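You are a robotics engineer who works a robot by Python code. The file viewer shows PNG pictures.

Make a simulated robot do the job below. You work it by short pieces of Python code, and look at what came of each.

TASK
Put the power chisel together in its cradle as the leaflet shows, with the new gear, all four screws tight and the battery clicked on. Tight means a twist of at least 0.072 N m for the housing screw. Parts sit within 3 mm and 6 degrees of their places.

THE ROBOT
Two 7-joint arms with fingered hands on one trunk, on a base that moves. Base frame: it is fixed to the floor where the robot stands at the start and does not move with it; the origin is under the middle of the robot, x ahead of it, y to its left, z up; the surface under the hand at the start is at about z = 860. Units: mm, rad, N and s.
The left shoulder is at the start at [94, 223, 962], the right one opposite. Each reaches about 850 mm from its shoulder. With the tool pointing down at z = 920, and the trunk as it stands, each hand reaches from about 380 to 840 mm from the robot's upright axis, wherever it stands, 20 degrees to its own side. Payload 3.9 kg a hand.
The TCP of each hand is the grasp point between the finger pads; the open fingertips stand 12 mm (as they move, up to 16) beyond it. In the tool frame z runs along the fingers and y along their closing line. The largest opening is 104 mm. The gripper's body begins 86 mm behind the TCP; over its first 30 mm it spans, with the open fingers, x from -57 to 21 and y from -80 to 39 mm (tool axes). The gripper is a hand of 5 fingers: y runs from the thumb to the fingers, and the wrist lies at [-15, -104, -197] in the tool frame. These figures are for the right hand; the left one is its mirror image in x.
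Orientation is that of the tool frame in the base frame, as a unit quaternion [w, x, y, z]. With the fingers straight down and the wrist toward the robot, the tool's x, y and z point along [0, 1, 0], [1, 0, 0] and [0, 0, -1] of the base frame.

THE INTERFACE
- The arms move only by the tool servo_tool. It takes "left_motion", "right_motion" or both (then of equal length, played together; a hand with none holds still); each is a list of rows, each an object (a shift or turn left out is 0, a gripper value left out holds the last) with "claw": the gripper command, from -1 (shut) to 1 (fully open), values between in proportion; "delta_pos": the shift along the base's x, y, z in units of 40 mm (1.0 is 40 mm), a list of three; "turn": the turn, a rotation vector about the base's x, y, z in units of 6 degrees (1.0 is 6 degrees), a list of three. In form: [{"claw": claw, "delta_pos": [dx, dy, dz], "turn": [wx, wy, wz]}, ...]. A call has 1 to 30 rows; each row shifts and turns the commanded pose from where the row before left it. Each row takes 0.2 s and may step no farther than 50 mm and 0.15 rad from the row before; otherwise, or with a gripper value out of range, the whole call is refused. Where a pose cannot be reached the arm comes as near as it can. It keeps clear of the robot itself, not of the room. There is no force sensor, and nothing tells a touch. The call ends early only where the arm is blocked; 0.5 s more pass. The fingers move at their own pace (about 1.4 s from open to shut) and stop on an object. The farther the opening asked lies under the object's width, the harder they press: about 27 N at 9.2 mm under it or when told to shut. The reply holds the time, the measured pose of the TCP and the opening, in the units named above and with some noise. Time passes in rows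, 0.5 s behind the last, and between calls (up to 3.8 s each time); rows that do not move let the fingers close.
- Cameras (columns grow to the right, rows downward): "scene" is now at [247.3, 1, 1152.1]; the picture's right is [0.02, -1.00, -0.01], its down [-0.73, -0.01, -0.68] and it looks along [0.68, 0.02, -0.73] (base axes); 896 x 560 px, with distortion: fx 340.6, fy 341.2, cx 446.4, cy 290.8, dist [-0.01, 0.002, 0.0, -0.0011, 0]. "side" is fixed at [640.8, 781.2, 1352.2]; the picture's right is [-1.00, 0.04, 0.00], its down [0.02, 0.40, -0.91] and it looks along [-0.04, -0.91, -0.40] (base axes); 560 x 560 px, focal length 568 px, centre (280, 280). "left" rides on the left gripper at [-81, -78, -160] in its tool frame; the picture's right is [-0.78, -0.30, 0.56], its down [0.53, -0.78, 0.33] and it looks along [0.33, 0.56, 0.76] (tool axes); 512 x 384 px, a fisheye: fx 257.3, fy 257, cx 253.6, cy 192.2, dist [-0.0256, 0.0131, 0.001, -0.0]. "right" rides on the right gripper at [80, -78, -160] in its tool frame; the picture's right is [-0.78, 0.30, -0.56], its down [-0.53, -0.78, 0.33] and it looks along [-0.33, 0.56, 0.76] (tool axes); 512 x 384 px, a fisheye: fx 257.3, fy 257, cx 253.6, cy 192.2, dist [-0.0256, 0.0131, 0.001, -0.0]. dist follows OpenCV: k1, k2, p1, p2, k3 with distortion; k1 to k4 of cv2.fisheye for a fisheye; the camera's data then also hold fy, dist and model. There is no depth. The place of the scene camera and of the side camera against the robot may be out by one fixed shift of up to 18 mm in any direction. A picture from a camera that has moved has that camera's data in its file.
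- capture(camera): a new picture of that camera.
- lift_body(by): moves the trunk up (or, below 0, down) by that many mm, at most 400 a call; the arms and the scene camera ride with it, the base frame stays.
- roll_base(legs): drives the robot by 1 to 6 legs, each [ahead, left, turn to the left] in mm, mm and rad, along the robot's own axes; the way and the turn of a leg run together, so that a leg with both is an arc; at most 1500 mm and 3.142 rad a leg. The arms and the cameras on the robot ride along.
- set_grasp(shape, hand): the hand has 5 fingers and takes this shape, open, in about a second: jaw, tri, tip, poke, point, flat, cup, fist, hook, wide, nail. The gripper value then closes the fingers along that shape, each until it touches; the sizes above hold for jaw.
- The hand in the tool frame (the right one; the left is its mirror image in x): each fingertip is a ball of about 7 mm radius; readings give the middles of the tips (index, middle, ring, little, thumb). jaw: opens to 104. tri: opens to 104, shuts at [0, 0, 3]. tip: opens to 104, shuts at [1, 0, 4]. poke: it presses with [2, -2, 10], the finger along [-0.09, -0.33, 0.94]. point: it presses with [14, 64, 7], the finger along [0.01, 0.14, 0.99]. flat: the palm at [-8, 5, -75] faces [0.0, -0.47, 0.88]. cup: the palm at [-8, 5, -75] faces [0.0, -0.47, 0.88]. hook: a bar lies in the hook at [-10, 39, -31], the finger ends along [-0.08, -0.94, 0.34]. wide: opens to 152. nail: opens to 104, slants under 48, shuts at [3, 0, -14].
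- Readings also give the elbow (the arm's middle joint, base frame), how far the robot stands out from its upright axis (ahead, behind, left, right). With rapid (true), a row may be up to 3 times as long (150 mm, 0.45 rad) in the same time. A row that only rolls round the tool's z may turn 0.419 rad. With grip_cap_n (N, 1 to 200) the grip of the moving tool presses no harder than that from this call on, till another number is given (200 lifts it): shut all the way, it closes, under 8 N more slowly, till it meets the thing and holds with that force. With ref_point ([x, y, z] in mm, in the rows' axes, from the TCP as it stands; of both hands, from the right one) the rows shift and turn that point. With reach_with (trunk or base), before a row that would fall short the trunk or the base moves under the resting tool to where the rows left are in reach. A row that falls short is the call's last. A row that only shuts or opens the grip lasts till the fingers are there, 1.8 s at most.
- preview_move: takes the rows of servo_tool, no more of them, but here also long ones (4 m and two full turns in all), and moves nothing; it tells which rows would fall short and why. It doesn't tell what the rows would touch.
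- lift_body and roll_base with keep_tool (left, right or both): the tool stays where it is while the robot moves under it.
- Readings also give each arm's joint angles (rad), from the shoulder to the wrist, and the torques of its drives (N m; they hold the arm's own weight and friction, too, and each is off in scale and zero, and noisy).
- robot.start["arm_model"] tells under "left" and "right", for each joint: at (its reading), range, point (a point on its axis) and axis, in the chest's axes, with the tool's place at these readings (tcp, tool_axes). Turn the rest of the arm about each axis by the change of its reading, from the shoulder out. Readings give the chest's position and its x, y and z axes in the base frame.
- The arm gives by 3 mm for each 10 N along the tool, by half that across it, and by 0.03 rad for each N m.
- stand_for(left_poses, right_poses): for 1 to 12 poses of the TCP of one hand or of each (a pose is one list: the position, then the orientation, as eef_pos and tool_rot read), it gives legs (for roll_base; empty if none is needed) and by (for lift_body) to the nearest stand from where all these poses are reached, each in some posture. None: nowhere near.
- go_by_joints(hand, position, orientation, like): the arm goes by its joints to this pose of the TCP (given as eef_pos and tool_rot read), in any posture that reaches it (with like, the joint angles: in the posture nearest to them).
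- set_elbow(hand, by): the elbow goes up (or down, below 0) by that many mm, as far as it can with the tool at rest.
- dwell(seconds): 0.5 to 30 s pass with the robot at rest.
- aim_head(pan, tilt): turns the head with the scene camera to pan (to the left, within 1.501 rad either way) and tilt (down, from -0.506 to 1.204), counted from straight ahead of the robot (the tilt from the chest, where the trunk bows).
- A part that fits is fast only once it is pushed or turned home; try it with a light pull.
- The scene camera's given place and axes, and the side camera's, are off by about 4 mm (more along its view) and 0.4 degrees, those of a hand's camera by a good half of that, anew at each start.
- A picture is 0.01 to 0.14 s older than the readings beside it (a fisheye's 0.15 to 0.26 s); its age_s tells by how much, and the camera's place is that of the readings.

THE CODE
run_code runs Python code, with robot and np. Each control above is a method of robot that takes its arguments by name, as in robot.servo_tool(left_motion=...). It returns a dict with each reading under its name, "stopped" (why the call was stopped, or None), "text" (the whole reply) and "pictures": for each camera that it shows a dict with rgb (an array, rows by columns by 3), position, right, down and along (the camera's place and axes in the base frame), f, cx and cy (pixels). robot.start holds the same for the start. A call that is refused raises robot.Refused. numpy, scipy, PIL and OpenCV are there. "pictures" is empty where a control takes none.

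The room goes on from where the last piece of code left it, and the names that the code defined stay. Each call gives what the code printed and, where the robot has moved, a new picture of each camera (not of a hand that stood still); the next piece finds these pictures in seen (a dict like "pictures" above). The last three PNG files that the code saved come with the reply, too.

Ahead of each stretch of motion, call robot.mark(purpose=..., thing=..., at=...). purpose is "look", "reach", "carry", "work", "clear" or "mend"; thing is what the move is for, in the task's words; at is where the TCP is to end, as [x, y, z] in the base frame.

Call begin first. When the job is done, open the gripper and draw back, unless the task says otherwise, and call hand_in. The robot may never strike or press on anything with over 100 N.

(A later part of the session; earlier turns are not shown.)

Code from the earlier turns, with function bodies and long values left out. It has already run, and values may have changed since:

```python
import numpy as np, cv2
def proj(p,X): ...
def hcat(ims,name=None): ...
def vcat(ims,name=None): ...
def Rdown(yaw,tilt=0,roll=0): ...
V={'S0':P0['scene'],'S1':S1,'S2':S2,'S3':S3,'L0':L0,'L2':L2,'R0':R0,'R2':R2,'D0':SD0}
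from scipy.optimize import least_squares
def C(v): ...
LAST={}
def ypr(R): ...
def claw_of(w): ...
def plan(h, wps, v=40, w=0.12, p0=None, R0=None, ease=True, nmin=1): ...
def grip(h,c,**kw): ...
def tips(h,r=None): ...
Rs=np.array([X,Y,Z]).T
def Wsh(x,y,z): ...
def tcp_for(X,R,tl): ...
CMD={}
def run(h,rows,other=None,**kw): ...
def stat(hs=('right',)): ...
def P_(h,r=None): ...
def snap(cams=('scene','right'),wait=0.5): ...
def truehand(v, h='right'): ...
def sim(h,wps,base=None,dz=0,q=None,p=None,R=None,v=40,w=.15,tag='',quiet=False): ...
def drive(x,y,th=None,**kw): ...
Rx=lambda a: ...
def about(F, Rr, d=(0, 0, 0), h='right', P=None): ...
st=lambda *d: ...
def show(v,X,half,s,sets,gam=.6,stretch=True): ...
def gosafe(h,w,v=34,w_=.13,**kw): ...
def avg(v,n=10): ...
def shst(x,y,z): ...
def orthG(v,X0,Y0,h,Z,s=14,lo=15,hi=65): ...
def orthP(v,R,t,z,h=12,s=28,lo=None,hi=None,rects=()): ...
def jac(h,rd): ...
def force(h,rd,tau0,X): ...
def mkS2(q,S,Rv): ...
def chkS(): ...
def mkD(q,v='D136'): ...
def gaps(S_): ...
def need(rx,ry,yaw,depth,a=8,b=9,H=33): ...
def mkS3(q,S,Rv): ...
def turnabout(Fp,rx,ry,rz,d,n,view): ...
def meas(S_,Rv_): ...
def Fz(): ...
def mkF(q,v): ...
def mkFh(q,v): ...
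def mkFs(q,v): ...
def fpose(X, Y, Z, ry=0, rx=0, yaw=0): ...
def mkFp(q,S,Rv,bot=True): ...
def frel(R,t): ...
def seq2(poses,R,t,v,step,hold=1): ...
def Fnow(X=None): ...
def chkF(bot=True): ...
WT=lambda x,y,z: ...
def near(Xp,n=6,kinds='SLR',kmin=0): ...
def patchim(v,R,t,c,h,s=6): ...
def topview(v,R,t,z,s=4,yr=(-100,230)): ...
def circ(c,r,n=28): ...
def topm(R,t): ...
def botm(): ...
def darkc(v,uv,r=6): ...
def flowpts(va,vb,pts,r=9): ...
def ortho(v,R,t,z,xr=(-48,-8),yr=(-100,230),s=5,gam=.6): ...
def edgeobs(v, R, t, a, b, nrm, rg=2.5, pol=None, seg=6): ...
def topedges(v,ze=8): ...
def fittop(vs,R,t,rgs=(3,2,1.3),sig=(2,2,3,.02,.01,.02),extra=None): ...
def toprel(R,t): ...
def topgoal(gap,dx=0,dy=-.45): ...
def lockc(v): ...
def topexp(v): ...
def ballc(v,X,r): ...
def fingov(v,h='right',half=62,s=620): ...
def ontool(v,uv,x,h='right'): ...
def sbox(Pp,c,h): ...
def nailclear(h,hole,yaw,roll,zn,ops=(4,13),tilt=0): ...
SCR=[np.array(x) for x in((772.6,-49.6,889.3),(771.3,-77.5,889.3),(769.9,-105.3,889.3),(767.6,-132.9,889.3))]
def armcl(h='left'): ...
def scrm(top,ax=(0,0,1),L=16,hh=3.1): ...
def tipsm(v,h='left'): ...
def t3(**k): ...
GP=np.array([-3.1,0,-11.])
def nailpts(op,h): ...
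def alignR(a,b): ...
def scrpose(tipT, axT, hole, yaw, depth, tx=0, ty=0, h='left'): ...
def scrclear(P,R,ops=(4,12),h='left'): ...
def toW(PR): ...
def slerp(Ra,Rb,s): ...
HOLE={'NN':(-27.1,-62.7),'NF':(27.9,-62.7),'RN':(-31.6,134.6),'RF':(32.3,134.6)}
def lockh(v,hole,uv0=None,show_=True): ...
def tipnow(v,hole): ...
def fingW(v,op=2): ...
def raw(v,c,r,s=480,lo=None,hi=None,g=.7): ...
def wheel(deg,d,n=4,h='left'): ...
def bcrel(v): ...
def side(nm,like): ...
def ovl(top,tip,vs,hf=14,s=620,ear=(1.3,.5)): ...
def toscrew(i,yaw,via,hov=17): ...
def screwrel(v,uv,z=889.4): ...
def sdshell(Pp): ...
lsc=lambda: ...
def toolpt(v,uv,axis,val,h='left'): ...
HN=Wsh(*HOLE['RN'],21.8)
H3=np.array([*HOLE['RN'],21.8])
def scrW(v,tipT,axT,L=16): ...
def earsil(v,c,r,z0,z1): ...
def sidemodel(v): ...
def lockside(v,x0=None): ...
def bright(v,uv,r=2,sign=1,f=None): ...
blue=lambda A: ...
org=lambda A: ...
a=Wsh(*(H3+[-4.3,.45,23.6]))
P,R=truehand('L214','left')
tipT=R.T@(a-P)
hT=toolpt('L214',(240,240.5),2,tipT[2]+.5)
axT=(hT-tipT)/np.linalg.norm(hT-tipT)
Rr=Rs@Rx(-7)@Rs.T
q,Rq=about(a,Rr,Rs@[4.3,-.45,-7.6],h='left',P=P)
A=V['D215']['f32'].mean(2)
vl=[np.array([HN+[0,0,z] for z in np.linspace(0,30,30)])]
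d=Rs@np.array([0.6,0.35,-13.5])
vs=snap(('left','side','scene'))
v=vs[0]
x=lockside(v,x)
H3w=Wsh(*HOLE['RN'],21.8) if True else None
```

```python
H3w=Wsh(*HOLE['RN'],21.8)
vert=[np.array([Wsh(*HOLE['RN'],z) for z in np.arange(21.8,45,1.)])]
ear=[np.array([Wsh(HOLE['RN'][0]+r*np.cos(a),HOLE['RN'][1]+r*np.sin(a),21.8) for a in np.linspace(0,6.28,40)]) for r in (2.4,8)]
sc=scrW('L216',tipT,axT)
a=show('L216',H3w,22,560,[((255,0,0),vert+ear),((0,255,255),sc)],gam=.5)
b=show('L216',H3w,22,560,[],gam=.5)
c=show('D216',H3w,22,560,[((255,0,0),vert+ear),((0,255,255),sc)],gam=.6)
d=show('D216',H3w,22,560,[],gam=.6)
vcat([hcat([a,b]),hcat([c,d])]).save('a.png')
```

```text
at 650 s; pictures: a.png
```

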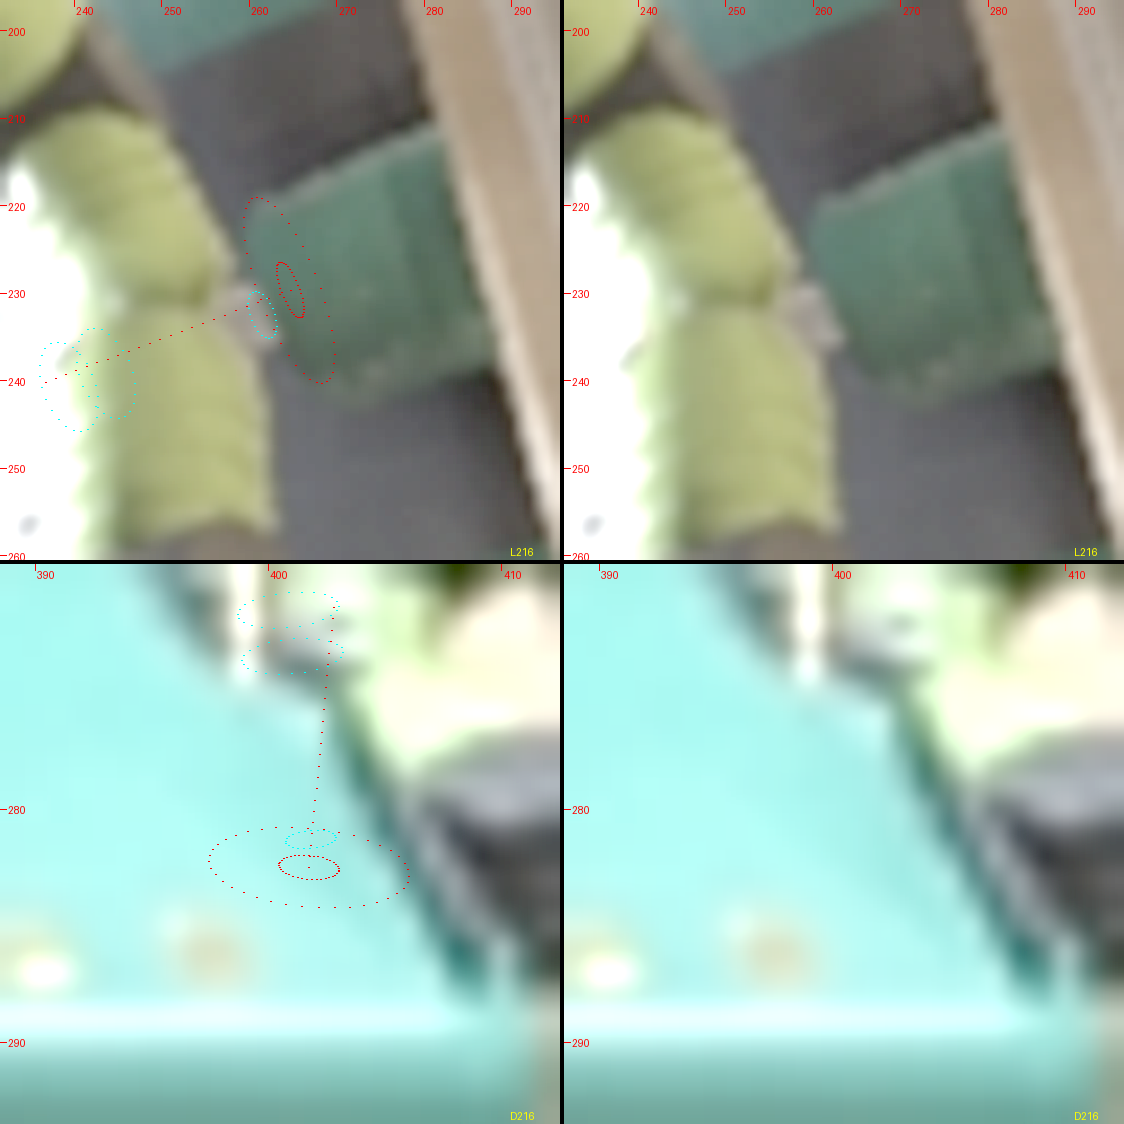

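```python
avg('D216',24)
ims=[raw('D215',(402,268),14,560,g=1.0,hi=255),raw('D216',(402,274),14,560,g=1.0,hi=255)]
s1=show('D215',H3w+[0,0,25],22,560,[((255,0,0),vert+ear),((0,0,255),scrW('L215',tipT,axT))],gam=1,stretch=False)
s2=show('D216',H3w+[0,0,12],22,560,[((255,0,0),vert+ear),((0,0,255),scrW('L216',tipT,axT))],gam=1,stretch=False)
vcat([hcat(ims),hcat([s1,s2])]).save('a.png')
for v in('L215','L216'):
    P,R=truehand(v,'left'); print(v,proj(C('D216'),P+R@(tipT+axT*20)),proj(C('D216'),P+R@tipT), [proj(C('D216'),P+R@t_).round(1) for t_ in (np.array([-3,7,-11]),np.array([-3,-7,-11]))])
print(tips('left'))
```

```text
L215 [401.29 264.32] [402.26 274.24] [array([402.3, 267.2]), array([403.8, 270.8])]
L216 [400.83 271.48] [401.79 281.31] [array([401.8, 274.2]), array([403.3, 278. ])]
[[ 370.67 -188.66  912.58]
 [ 332.12 -178.98  929.79]
 [ 327.86 -172.58  946.74]
 [ 323.09 -170.27  958.95]
 [ 369.45 -176.9   912.16]]
at 650 s; pictures: a.png
```

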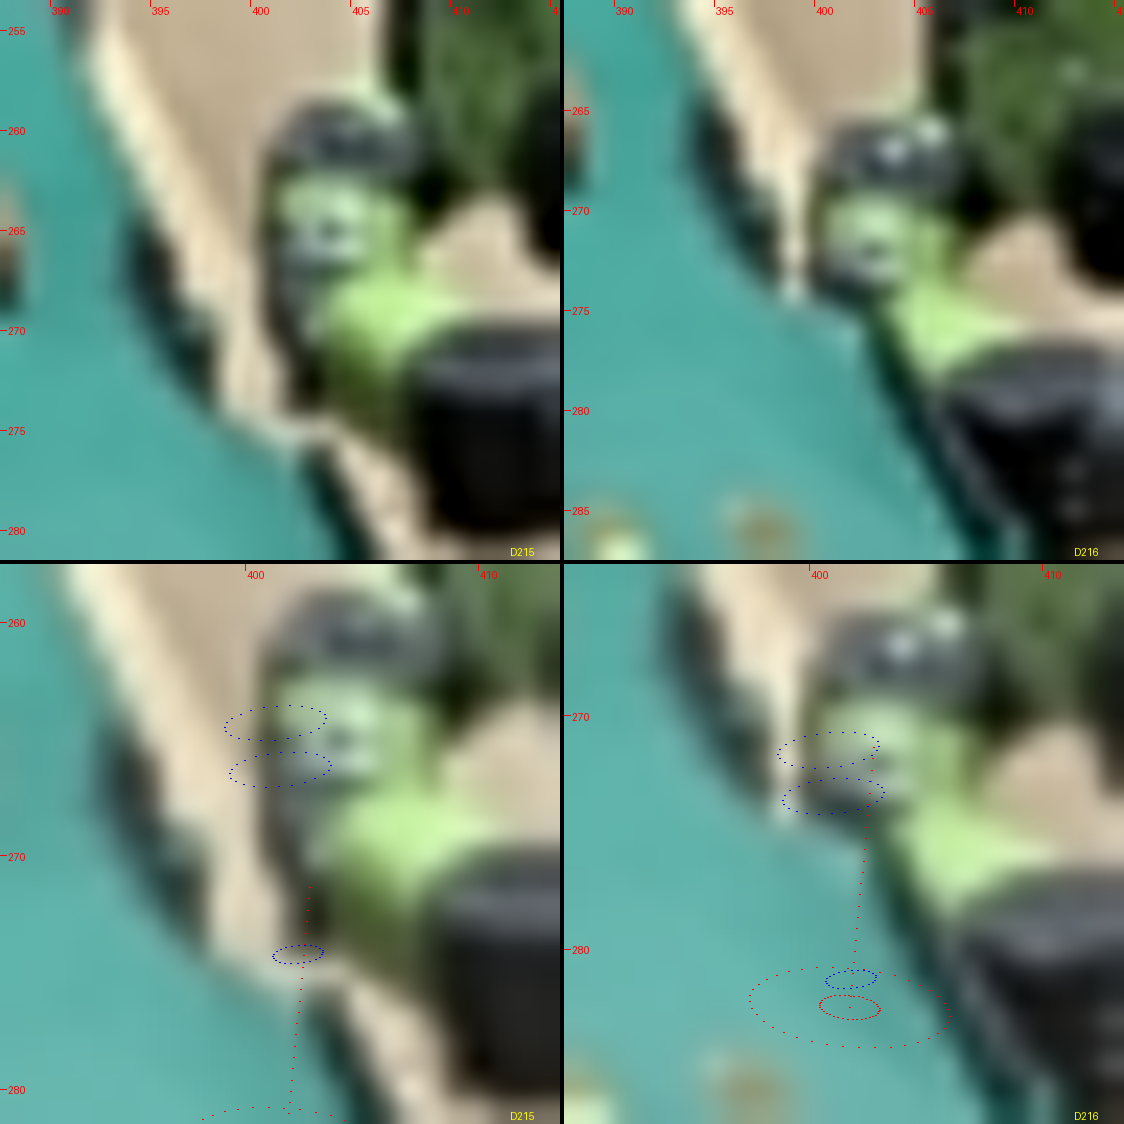

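```python
from scipy.ndimage import map_coordinates
def reg(va,vb,box,d0):
    A=V[va].get('f32',V[va]['rgb'].astype(np.float32)); B=V[vb].get('f32',V[vb]['rgb'].astype(np.float32))
    uu,vv=np.meshgrid(np.arange(box[0],box[2]+.1,.5),np.arange(box[1],box[3]+.1,.5))
    a=np.stack([map_coordinates(A[...,c],[vv,uu],order=3) for c in range(3)])
    def f(d):
        b=np.stack([map_coordinates(B[...,c],[vv+d[1],uu+d[0]],order=3) for c in range(3)]); return (b*d[2]+d[3]-a).ravel()/20
    r=least_squares(f,[d0[0],d0[1],1,0],loss='soft_l1',diff_step=None,x_scale=[1,1,.1,10],jac='3-point'); return r.x.round(2),np.sqrt(np.mean(r.fun**2))*20
for box in[(402,260,408,267),(403,262,412,269),(405,262,425,280),(415,255,440,280)]:
    print(box,reg('D215','D216',box,(-.7,7)))
p=C('D216'); X0=H3w+[0,0,25]
for d in np.eye(3): print(d,proj(p,X0+Rs@d)-proj(p,X0))
print('static',reg('D215','D216',(365,285,410,315),(0,0)))
```

```text
(402, 260, 408, 267) (array([-1.07,  6.96,  0.96,  9.83]), np.float64(11.759845197513496))
(403, 262, 412, 269) (array([-1.01,  6.84,  0.99, 10.8 ]), np.float64(14.106524256284107))
(405, 262, 425, 280) (array([-1.1 ,  7.02,  1.  ,  0.95]), np.float64(22.65897776735269))
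(415, 255, 440, 280) (array([-1.15,  7.04,  0.94,  1.92]), np.float64(17.530024329878696))
[1. 0. 0.] [-0.53  0.  ]
[0. 1. 0.] [0.12 0.21]
[0. 0. 1.] [ 0.05 -0.49]
static (array([0.  , 0.  , 1.  , 0.01]), np.float64(2.5032339765125116))
at 650 s; pictures: none, as the robot has not moved
```

```python
d=Rs@np.array([-0.1,-1.0,-1.6])
run('left',[st(*d)])
vs=snap(('left','side')); 
for v in vs: avg(v,8)
TL0=np.array(LAST['left_joint torques']); stat(['left'])
v=vs[0]; x=lockside(v,x); t,u,hit=tipnow(v,HOLE['RN'])
print(reg('D216',vs[1],(402,266,408,274),(0,1)),reg('D216',vs[1],(415,262,440,287),(0,1)))
sc=scrW(v,tipT,axT)
a=show(v,H3w,16,560,[((255,0,0),vert+ear),((0,255,255),sc)],gam=.5)
b=show(v,H3w,16,560,[],gam=.5)
hcat([a,b]).save('a.png')
```

```text
views ['L217', 'D217']
left t 650.9 [ 385.57 -185.44  910.84] ypr [-91.28  -7.04  81.96] open 0.0 q [ 1.29  0.93 -1.    2.29  0.28 -0.64 -0.37] m-c [ 1.1   0.96 -1.46]
res [-0.4  0.   0.5  0. ] shift [-0.74 -1.01  0.49]
tip rel hole [1.68 0.07 0.55] axis meets top at [1.59 0.11] slant [ 9.3 -4.1]
(array([ 0.2 ,  0.6 ,  0.88, 15.06]), np.float64(15.069881766027775)) (array([ 0.04,  0.47,  0.99, -0.14]), np.float64(7.798429357981773))
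at 651 s; pictures: scene, side, a.png
```

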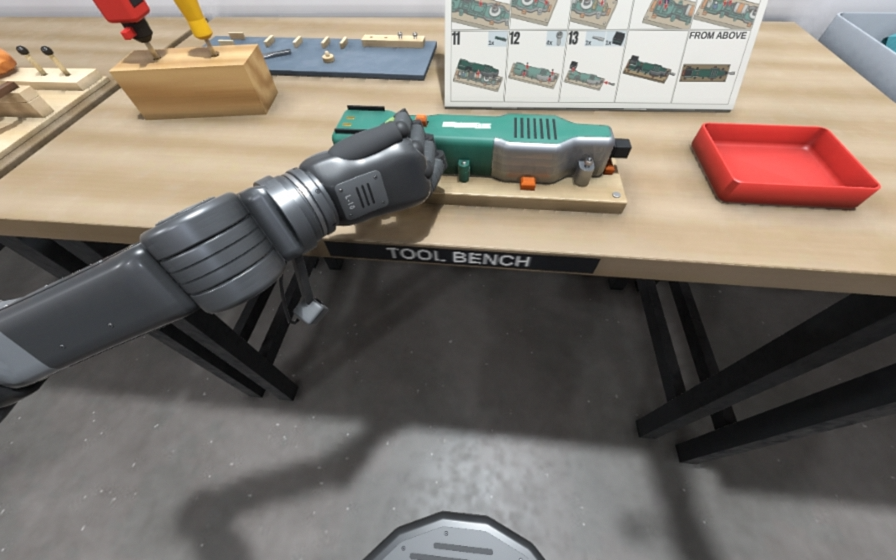

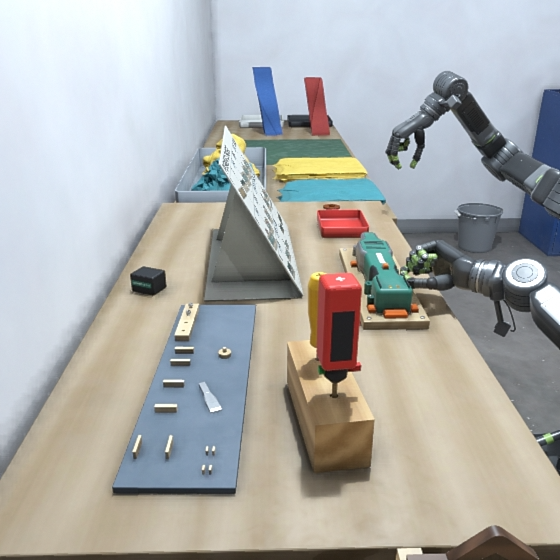

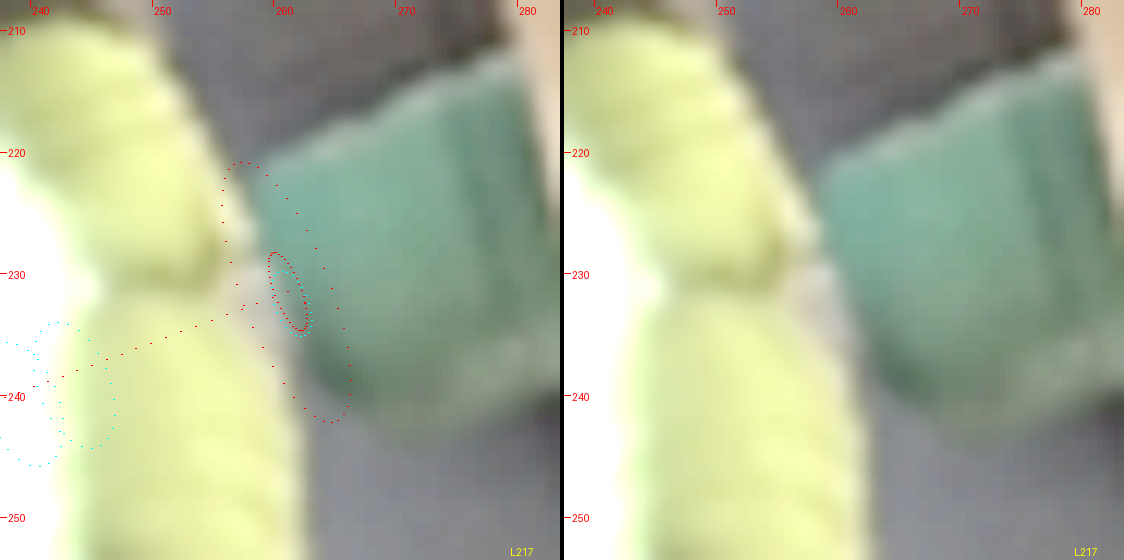

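```python
print(reg('L216','L217',(265,214,285,245),(-1,1)))
p=C('L216')
for d in np.eye(3): print(d,-(proj(p,H3w+Rs@d)-proj(p,H3w)))
def ftq(h,n=1):
    return np.array(LAST[h+'_joint torques'])
TL0=(np.array(V['L217']['rd']['left_joint torques'])+np.array(V['L216']['rd']['left_joint torques']))/2
for k,d in enumerate([(0,-.25,-1.3),(0,0,-1.2),(0,0,-1.0)]):
    run('left',[shst(*d)])
    F,res=force('left',LAST,TL0,H3w); print(k,P_('left').round(1),'F',F.round(1),res.round(2))
    if F[2]>2.5: break
vs=snap(('left','side'),wait=0)
for v in vs: avg(v,8)
v=vs[0]
print(reg('D216',vs[1],(415,262,440,287),(0,2)),reg('L216',v,(267,214,285,245),(-5,2)))
hcat([raw('L217',(260,230),22,560,hi=200),raw(v,(260,230),22,560,hi=200)]).save('a.png')
```

```text
(array([-1.49,  0.95,  0.98,  2.49]), np.float64(2.6183207744518073))
[1. 0. 0.] [-0.57 -0.4 ]
[0. 1. 0.] [-0.3  -1.27]
[0. 0. 1.] [ 1.26 -0.48]
0 [ 383.9 -184.5  910.8] F [ 1.3 -0.8 -0.2] [-0.86 -0.42  0.07  0.09 -0.08 -0.02  0.02]
1 [ 384.  -185.3  909.1] F [ 0.9 -0.   0.3] [-0.6  -0.63 -0.39  0.19 -0.08 -0.03 -0.09]
2 [ 382.5 -185.6  908.3] F [ 3.2 -1.6 -0.3] [-0.88  0.03 -0.07  0.06 -0.08  0.07 -0.02]
views ['L218', 'D218']
(array([-0.08,  2.08,  1.  , -0.6 ]), np.float64(8.69629609450315)) (array([-5.  ,  3.88,  0.88,  3.79]), np.float64(6.169219115426314))
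at 653 s; pictures: scene, left, side, a.png
```

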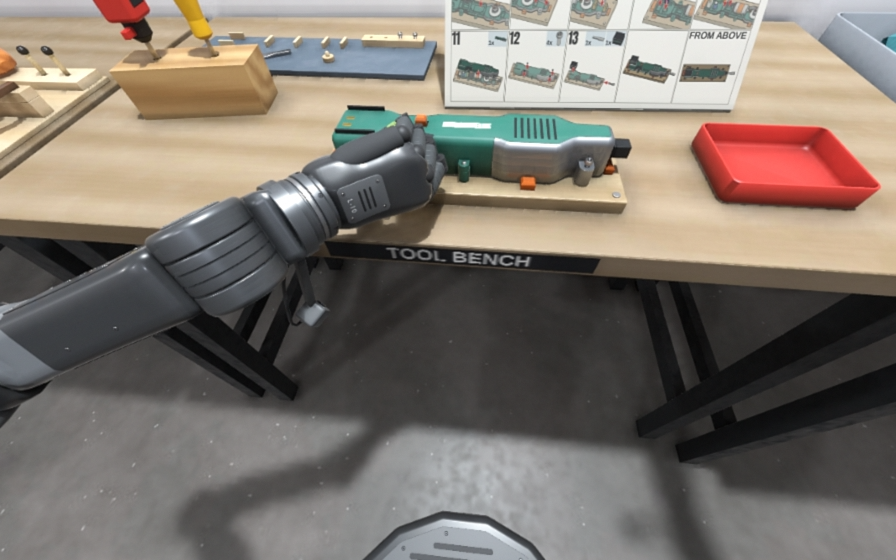

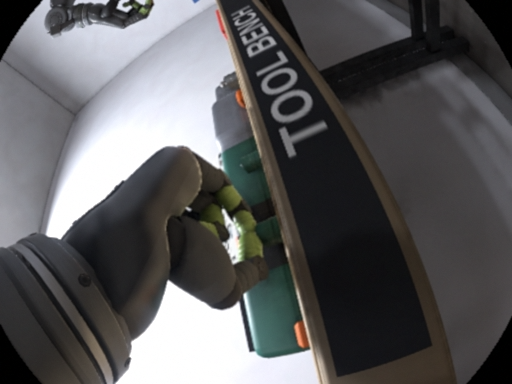

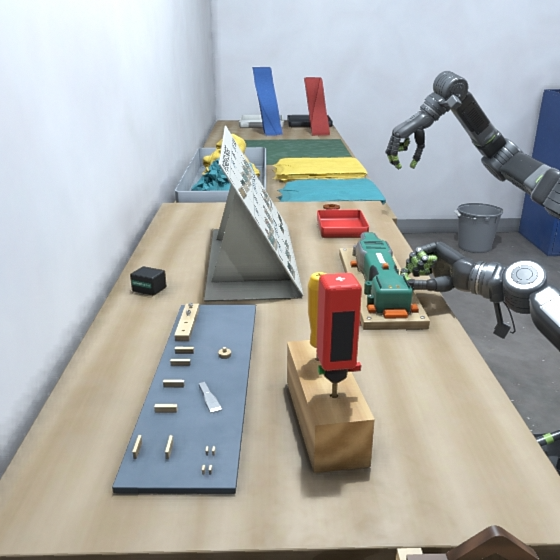

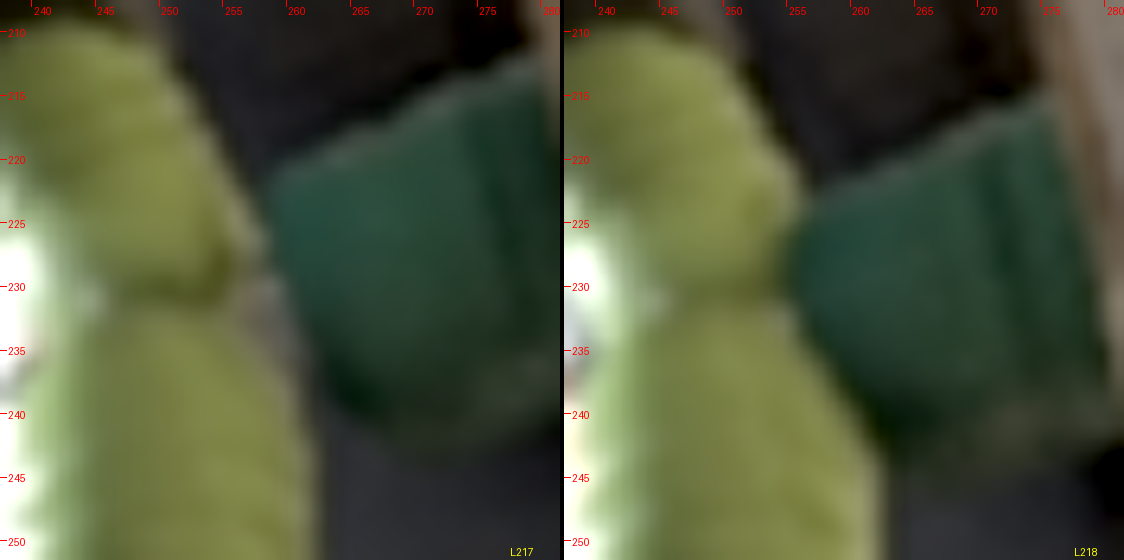

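```python
for k,d in enumerate([(0,0,-1.1),(0,0,-1.0)]):
    run('left',[shst(*d)])
    F,res=force('left',LAST,TL0,H3w); print(k,P_('left').round(1),'F',F.round(1),res.round(2))
    if F[2]>2.5: break
vs=snap(('left','side'),wait=0)
for v in vs: avg(v,8)
v=vs[0]
print(reg('D216',vs[1],(415,262,440,287),(0,3)),reg('D216',vs[1],(402,265,408,273),(0,3)),reg('L218',v,(262,218,280,245),(-2,1)))
vcat([hcat([raw('L218',(255,230),28,560,hi=255),raw(v,(255,230),28,560,hi=255)]),hcat([raw('D218',(402,274),14,560,g=1.0,hi=255),raw(vs[1],(402,274),14,560,g=1.0,hi=255)])]).save('a.png')
```

```text
0 [ 385.  -186.3  908.2] F [-3.2  2.1  1.7] [-0.79 -0.12 -0.05  0.07 -0.04  0.06 -0.07]
1 [ 384.7 -186.3  907.8] F [ 0.8 -0.2  2.8] [-1.16  0.28 -0.37  0.09 -0.15  0.12 -0.02]
views ['L219', 'D219']
(array([-0.33,  2.47,  0.98,  0.85]), np.float64(12.75986365850211)) (array([0.04, 2.82, 0.96, 9.73]), np.float64(14.630121379199554)) (array([-1.87,  0.01,  0.52, 12.05]), np.float64(4.700141787996194))
at 654 s; pictures: scene, side, a.png
```

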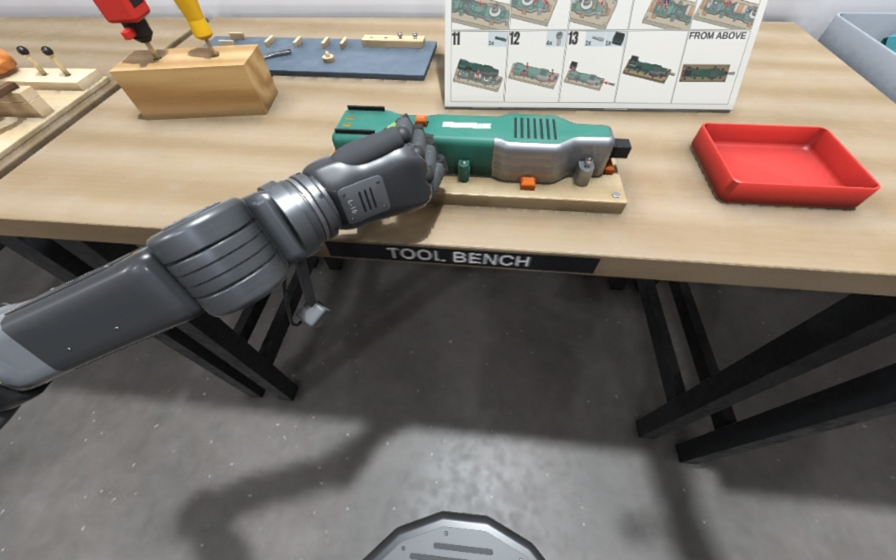

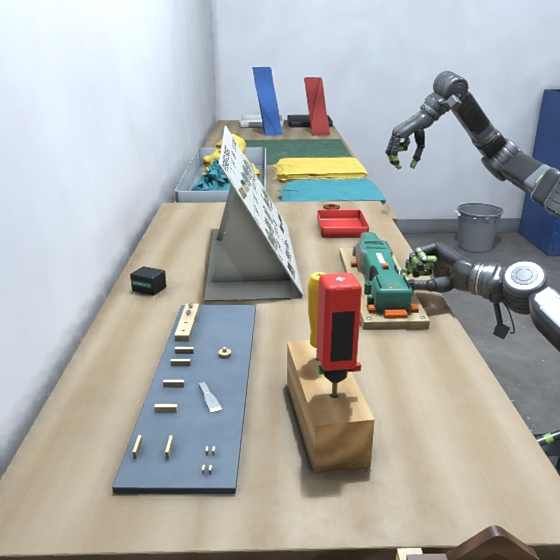

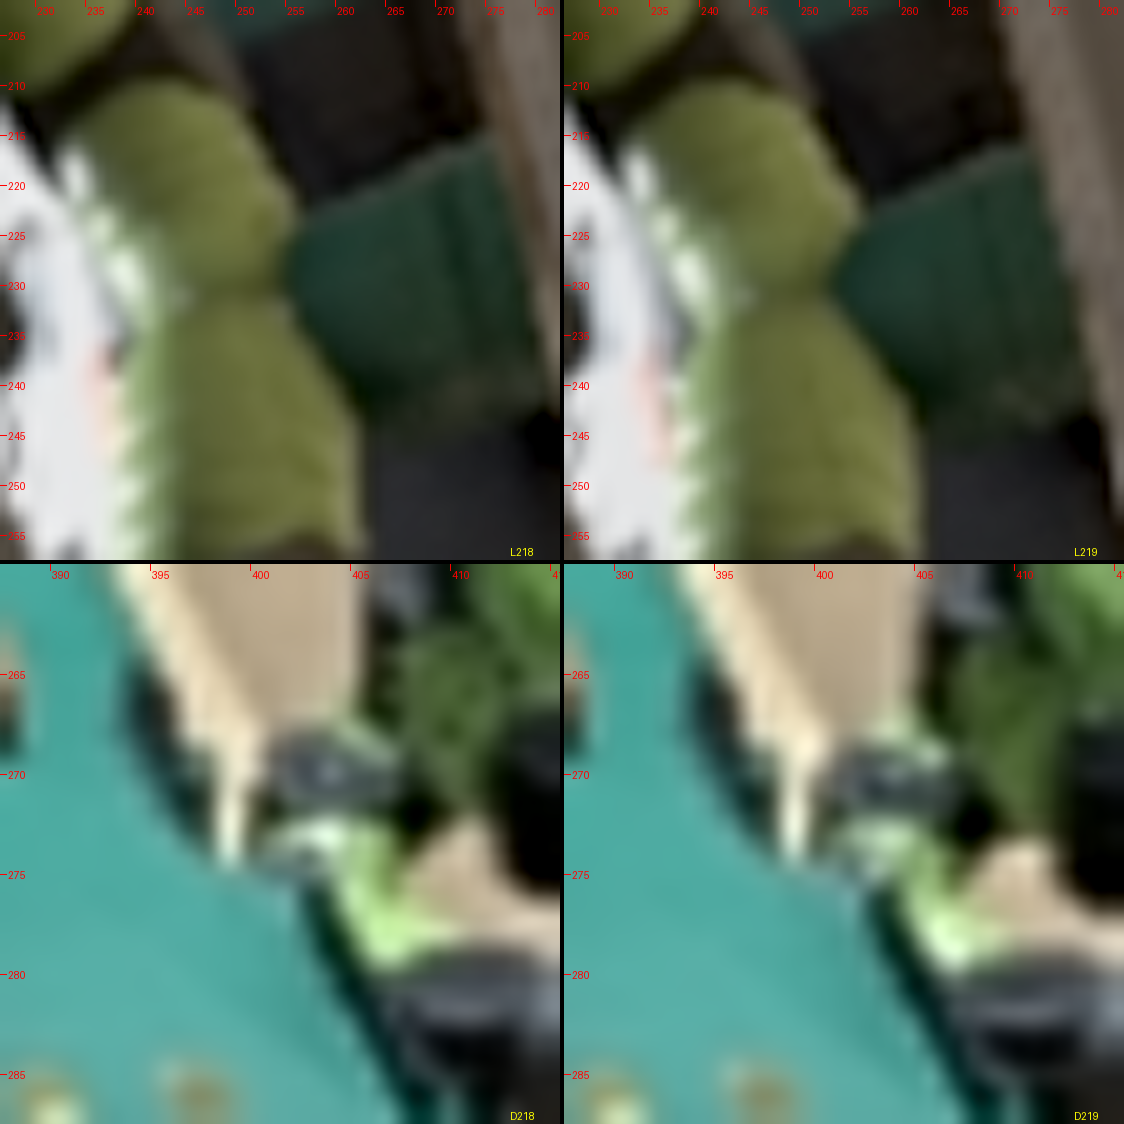

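```python
avg('L219',20)
ims=[raw(v,(236,232),20,380,lo=60,hi=255,g=1.6) for v in('L215','L216','L217','L218','L219')]
vcat([hcat(ims[:3]),hcat(ims[3:]+[raw('L214',(236,232),20,380,lo=60,hi=255,g=1.6)])]).save('a.png')
```

```text
at 654 s; pictures: a.png
```

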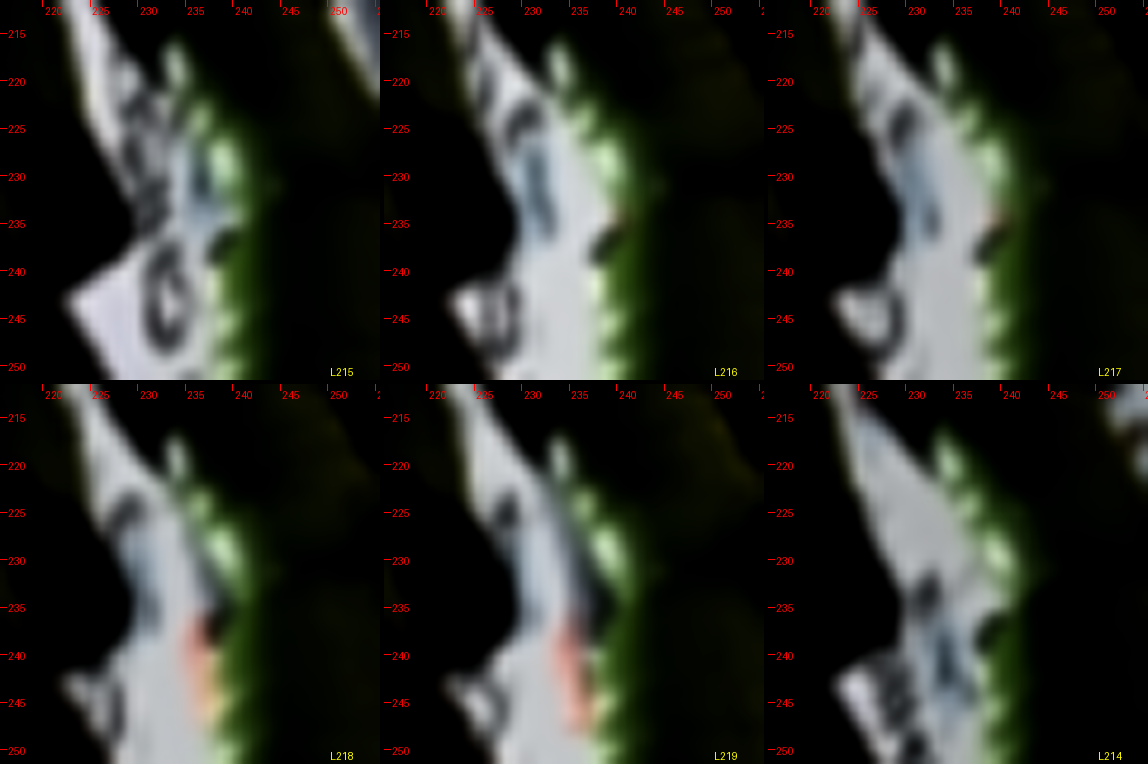

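```python
robot.mark(purpose='clear',thing='housing screw 2',at=[340,-186,935])
grip('left',claw_of(5))
stat(['left']); print(tips('left').round(1)[[0,4]])
vs=snap(('left','side'),wait=0.5)
for v in vs: avg(v,8)
v=vs[0]
vcat([hcat([raw('L219',(250,230),28,560,hi=255),raw(v,(250,230),28,560,hi=255)]),hcat([raw('D219',(402,274),14,560,g=1.0,hi=255),raw(vs[1],(402,274),14,560,g=1.0,hi=255)])]).save('a.png')
```

```text
left t 655.0 [ 384.57 -186.86  907.68] ypr [-91.42  -6.93  81.99] open 5.8 q [ 1.27  0.93 -1.    2.29  0.26 -0.64 -0.36] m-c [ 0.1  -0.21  0.98]
[[ 369.8 -194.4  906.6]
 [ 368.6 -174.2  905.5]]
views ['L220', 'D220']
at 656 s; pictures: scene, left, side, a.png
```

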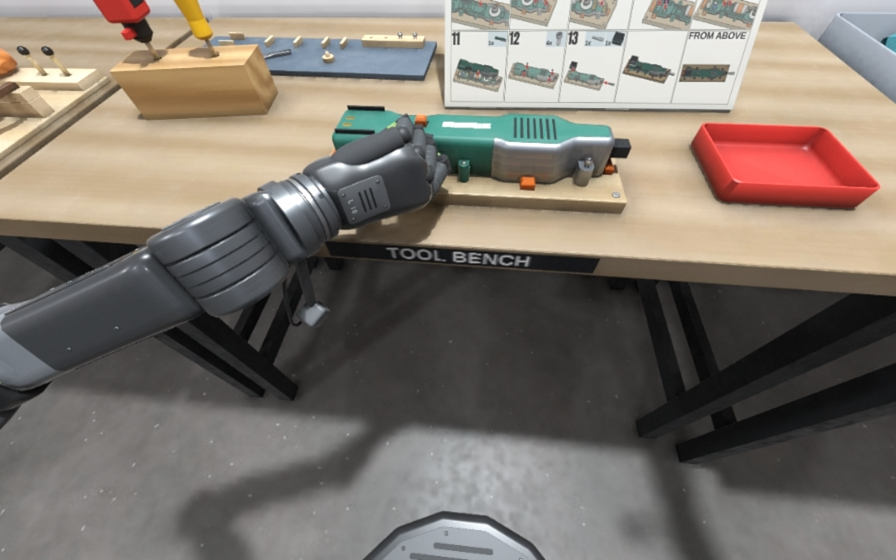

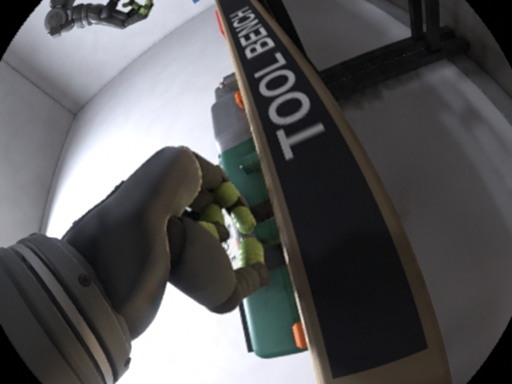

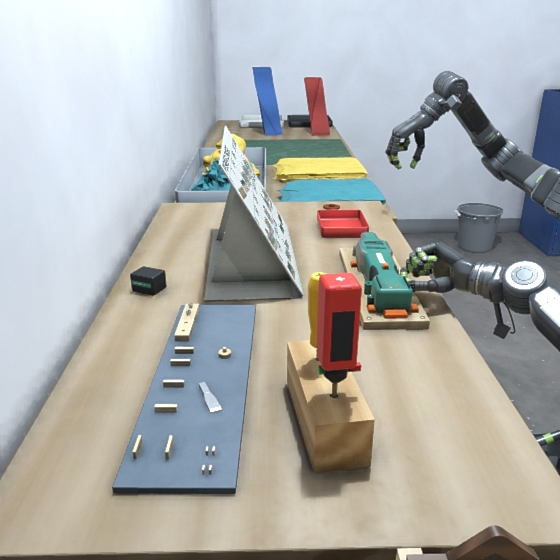

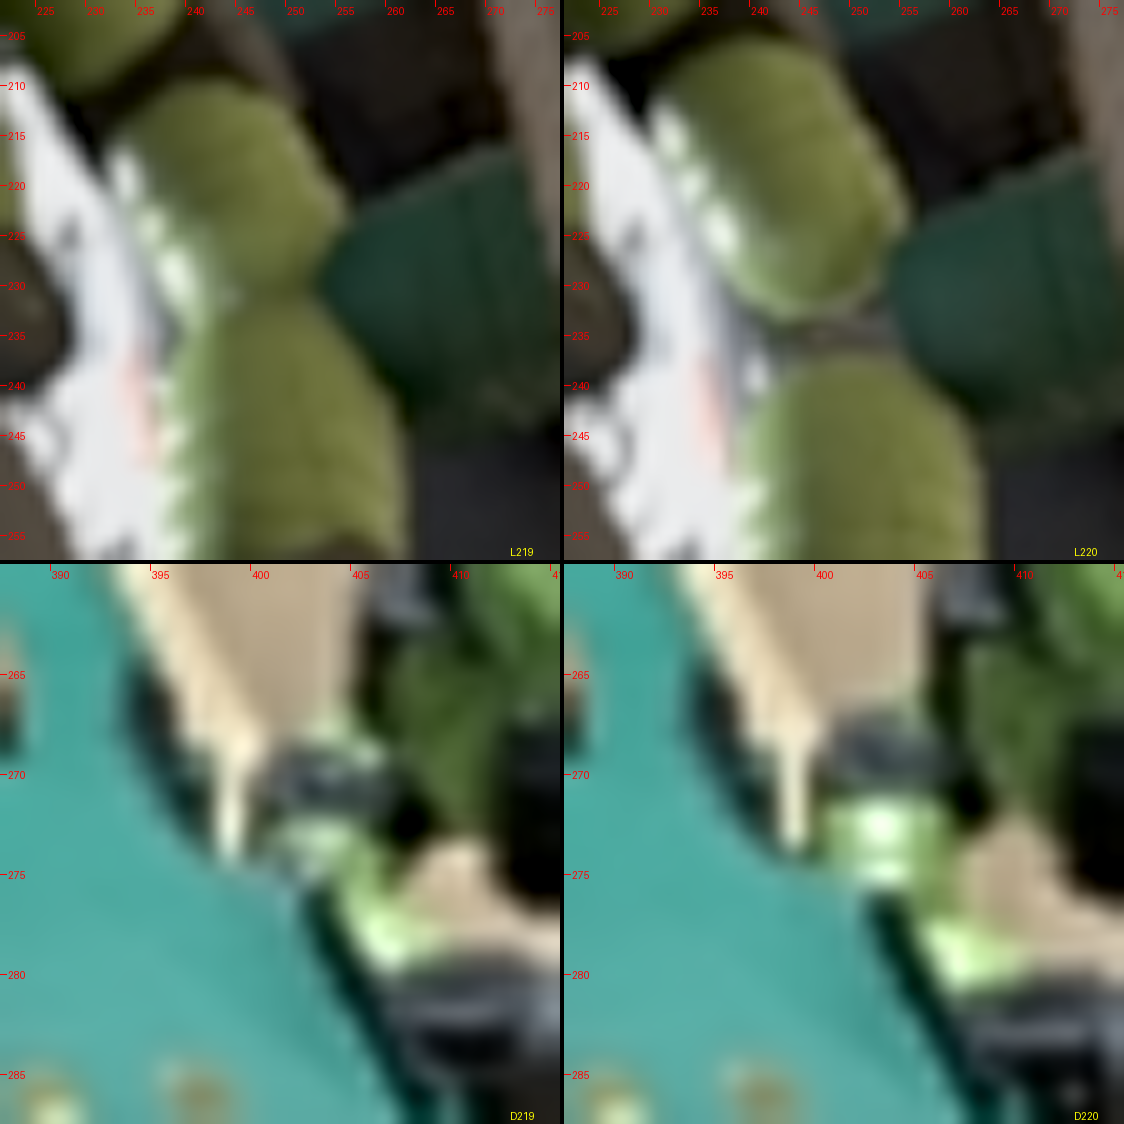

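```python
run('left',[dict(st(0,0,0.8),claw=claw_of(18)),st(0,0,0),st(-4,0,1),st(-12,0,3),st(-16,0,8),st(-8,0,12)])
stat(['left'])
vs=snap(('left','side','scene'),wait=0)
for v in vs: avg(v,6)
hcat([show(vs[0],H3w,25,560,[],gam=.6),show(vs[2],H3w,25,560,[],gam=.6)]).save('a.png')
```

```text
left t 658.0 [ 344.48 -186.24  933.04] ypr [-91.22  -7.02  82.04] open 18.7 q [ 1.32  0.97 -0.98  2.43  0.3  -0.75 -0.32] m-c [0.02 0.41 1.54]
views ['L221', 'D221', 'S221']
at 658 s; pictures: scene, left, side, a.png
```

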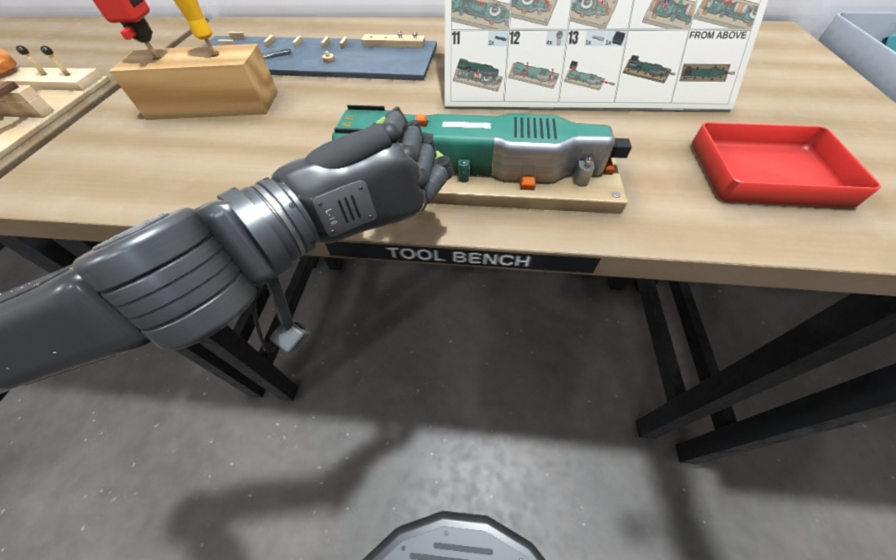

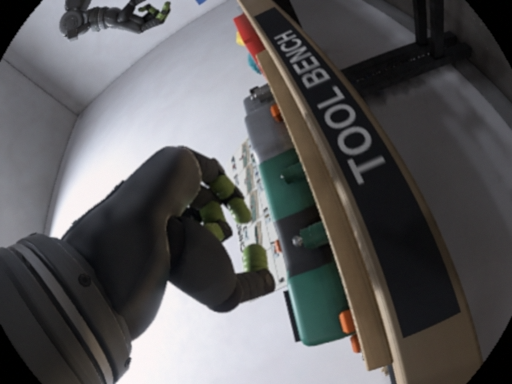

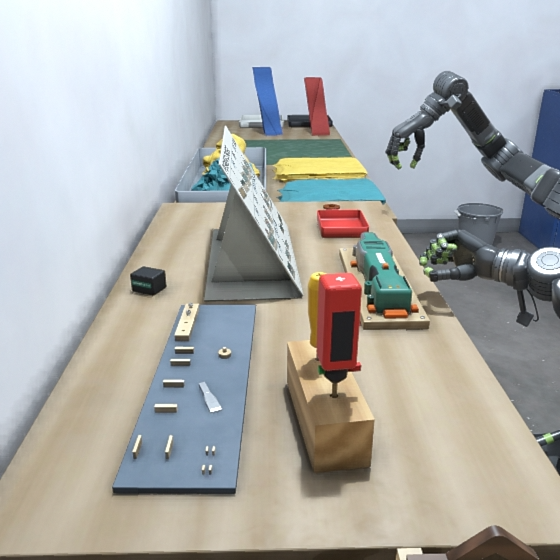

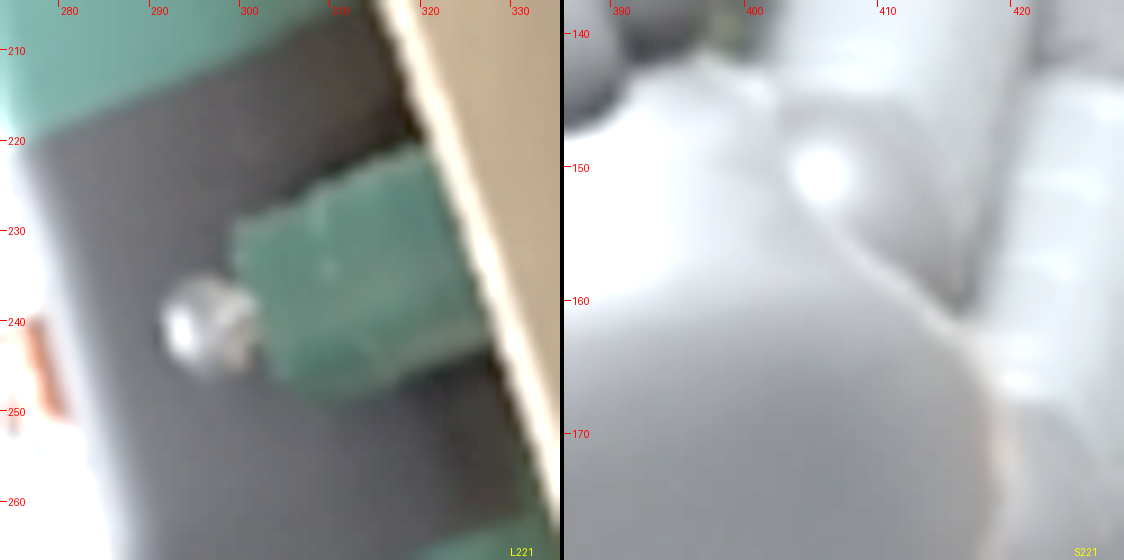

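```python
Rk=Rdown(-35,0,1); R0=CMD['left'][1]
w1=[(np.array([325,-160,985.]),slerp(R0,Rk,.25),None),(np.array([335,-85,1005.]),Rk,None)]
q1=sim('left',w1,tag='up')
r=robot.preview_move(left_motion=plan('left',w1,36,.14,p0=CMD['left'][0],R0=R0)); print(r['text'][:200])
pk=tcp_for(SCR[2]+[0,1.3,17],Rk,GP)
w2=[(np.array([690,-85,970.]),Rk,None),(pk+[-8,6,12],Rk,None),(pk+[0,3,-1],Rk,None)]
q2=sim('left',w2,base=(-8,-273),q=q1,tag='strip')
tip0=np.array([0.9,3.7,8.2]); ax0=np.array([-.13,-.29,-.95]); ax0/=np.linalg.norm(ax0)
PR=scrpose(tip0,ax0,HOLE['NF'],-98,-14,4.5,-3); Ph,Rh=toW(PR); print(Ph,ypr(Rh),scrclear(*scrpose(tip0,ax0,HOLE['NF'],-98,4,4.5,-3)))
w3=[(pk+[0,0,15],Rk,None),(np.array([690,-100,950.]),Rk,None),(np.array([540,-140,975.]),slerp(Rk,Rh,.35),None),(np.array([455,-260,975.]),slerp(Rk,Rh,.8),None),(Ph+[0,15,25],Rh,None),(Ph,Rh,None)]
q3=sim('left',w3,base=(-8,-273),q=q2,tag='carry',v=48)
for k in ('w','w_c','wc','via'):
    if k in globals(): print(k,globals()[k])
```

```text
up rows 11 ikerr 0.000 margin (0.06, 4, 0) {} q [ 1.89  0.76 -0.78  1.76  1.48 -1.76  0.33] elbow [142. 164. 986.]
every row is in reach
left fingertips at the last pose, as now bent (base frame): [[347.0, -95.0, 1017.0], [336.0, -75.0, 1051.0], [343.0, -59.0, 1060.0], [349.0, -50.0, 1066.0], [320.0, -76.0, 1018.0
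strip rows 8 ikerr 0.000 margin (0.28, 6, 0) {'ydrv': (56, 'fore', 5), 'leafL': (59, 'cam', 7)} q [ 1.93  0.23 -0.94  0.51  1.25 -1.32 -0.41] elbow [407.  10. 998.]
[ 431.05 -381.95  922.72] [-101.83   19.    -12.99] (3.0, 'i0.3')
carry rows 13 ikerr 0.000 margin (0.08, 6, 9) {'ydrv': (59, 'fore', 1), 'leafL': (37, 'tips', 4)} q [ 1.9  -0.12 -1.02  1.21  1.72 -1.86 -0.23] elbow [ 408. -108.  988.]
w [(array([ 382.67, -186.53,  950.59]), array([[ 0.49, -0.02,  0.87],
       [-0.01, -1.  , -0.02],
       [ 0.87,  0.  , -0.49]]), None), (array([ 379.67, -186.53,  934.59]), array([[ 0.14, -0.02,  0.99],
       [-0.  , -1.  , -0.02],
       [ 0.99,  0.  , -0.14]]), None)]
at 658 s; pictures: scene, side
```

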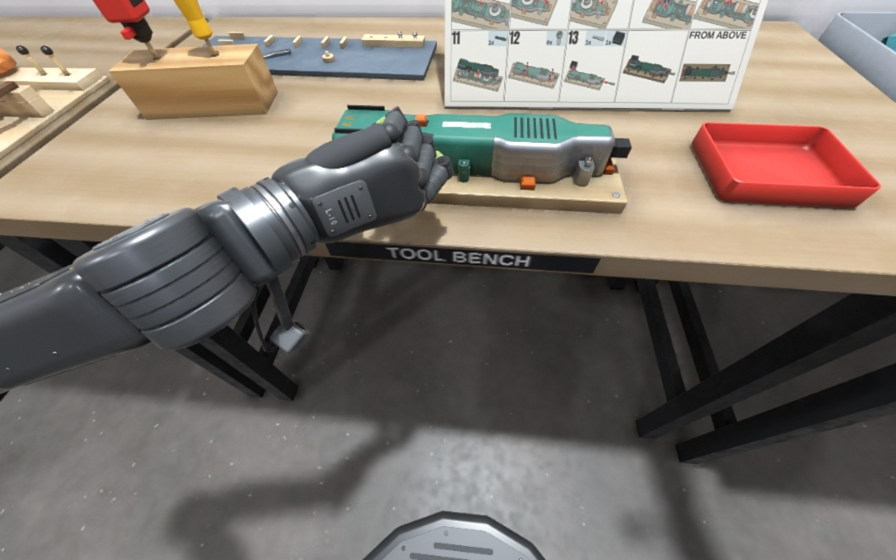

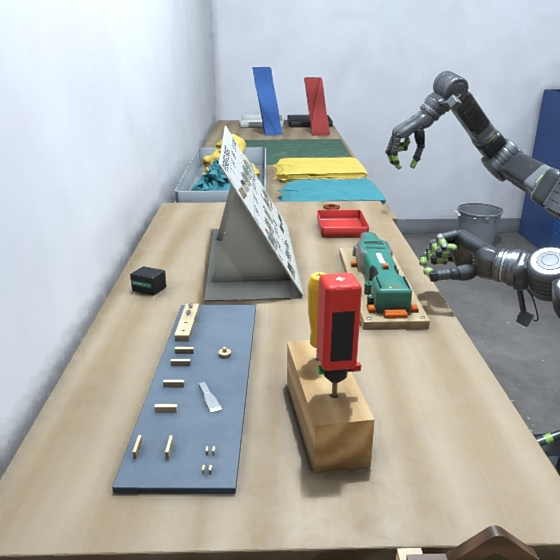

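```python
robot.mark(purpose='reach',thing='housing screw 3',at=[float(a) for a in pk-[0,0,18]])
w1=[(np.array([340,-160,980.]),slerp(R0,Rk,.3),None),(np.array([345,-85,1000.]),Rk,None)]
gosafe('left',w1,v=36,w_=.14)
drive(-8,-273)
stat(['left']); print(armcl())
w2=[(np.array([690,-85,965.]),Rk,None),(pk+[-8,6,12],Rk,None),(pk+[0,2,-1],Rk,None)]
sim('left',w2)
```

```text
rows 14 err [ 0.41  2.89 -0.45] [ 0.03 -0.21  0.04] meas-cmd [ 0.41  2.89 -0.45] [ 0.03 -0.21  0.04]
base [  -6.   -272.7    -0.01]
left t 663.5 [536.77 -83.59 998.42] ypr [-35.12   0.01   1.  ] open 18.7 q [ 1.88  0.77 -0.78  1.74  1.47 -1.75  0.3 ] m-c [0. 0. 0.]
[(121, 'ydrv', 'fore'), (129, 'rdrv', 'fore')]
 rows 7 ikerr 0.000 margin (0.3, 6, 0) {'ydrv': (54, 'fore', 4), 'leafL': (58, 'cam', 6)} q [ 1.93  0.24 -0.94  0.52  1.25 -1.33 -0.4 ] elbow [408.  11. 995.]
at 664 s; pictures: scene, right, left, side
```

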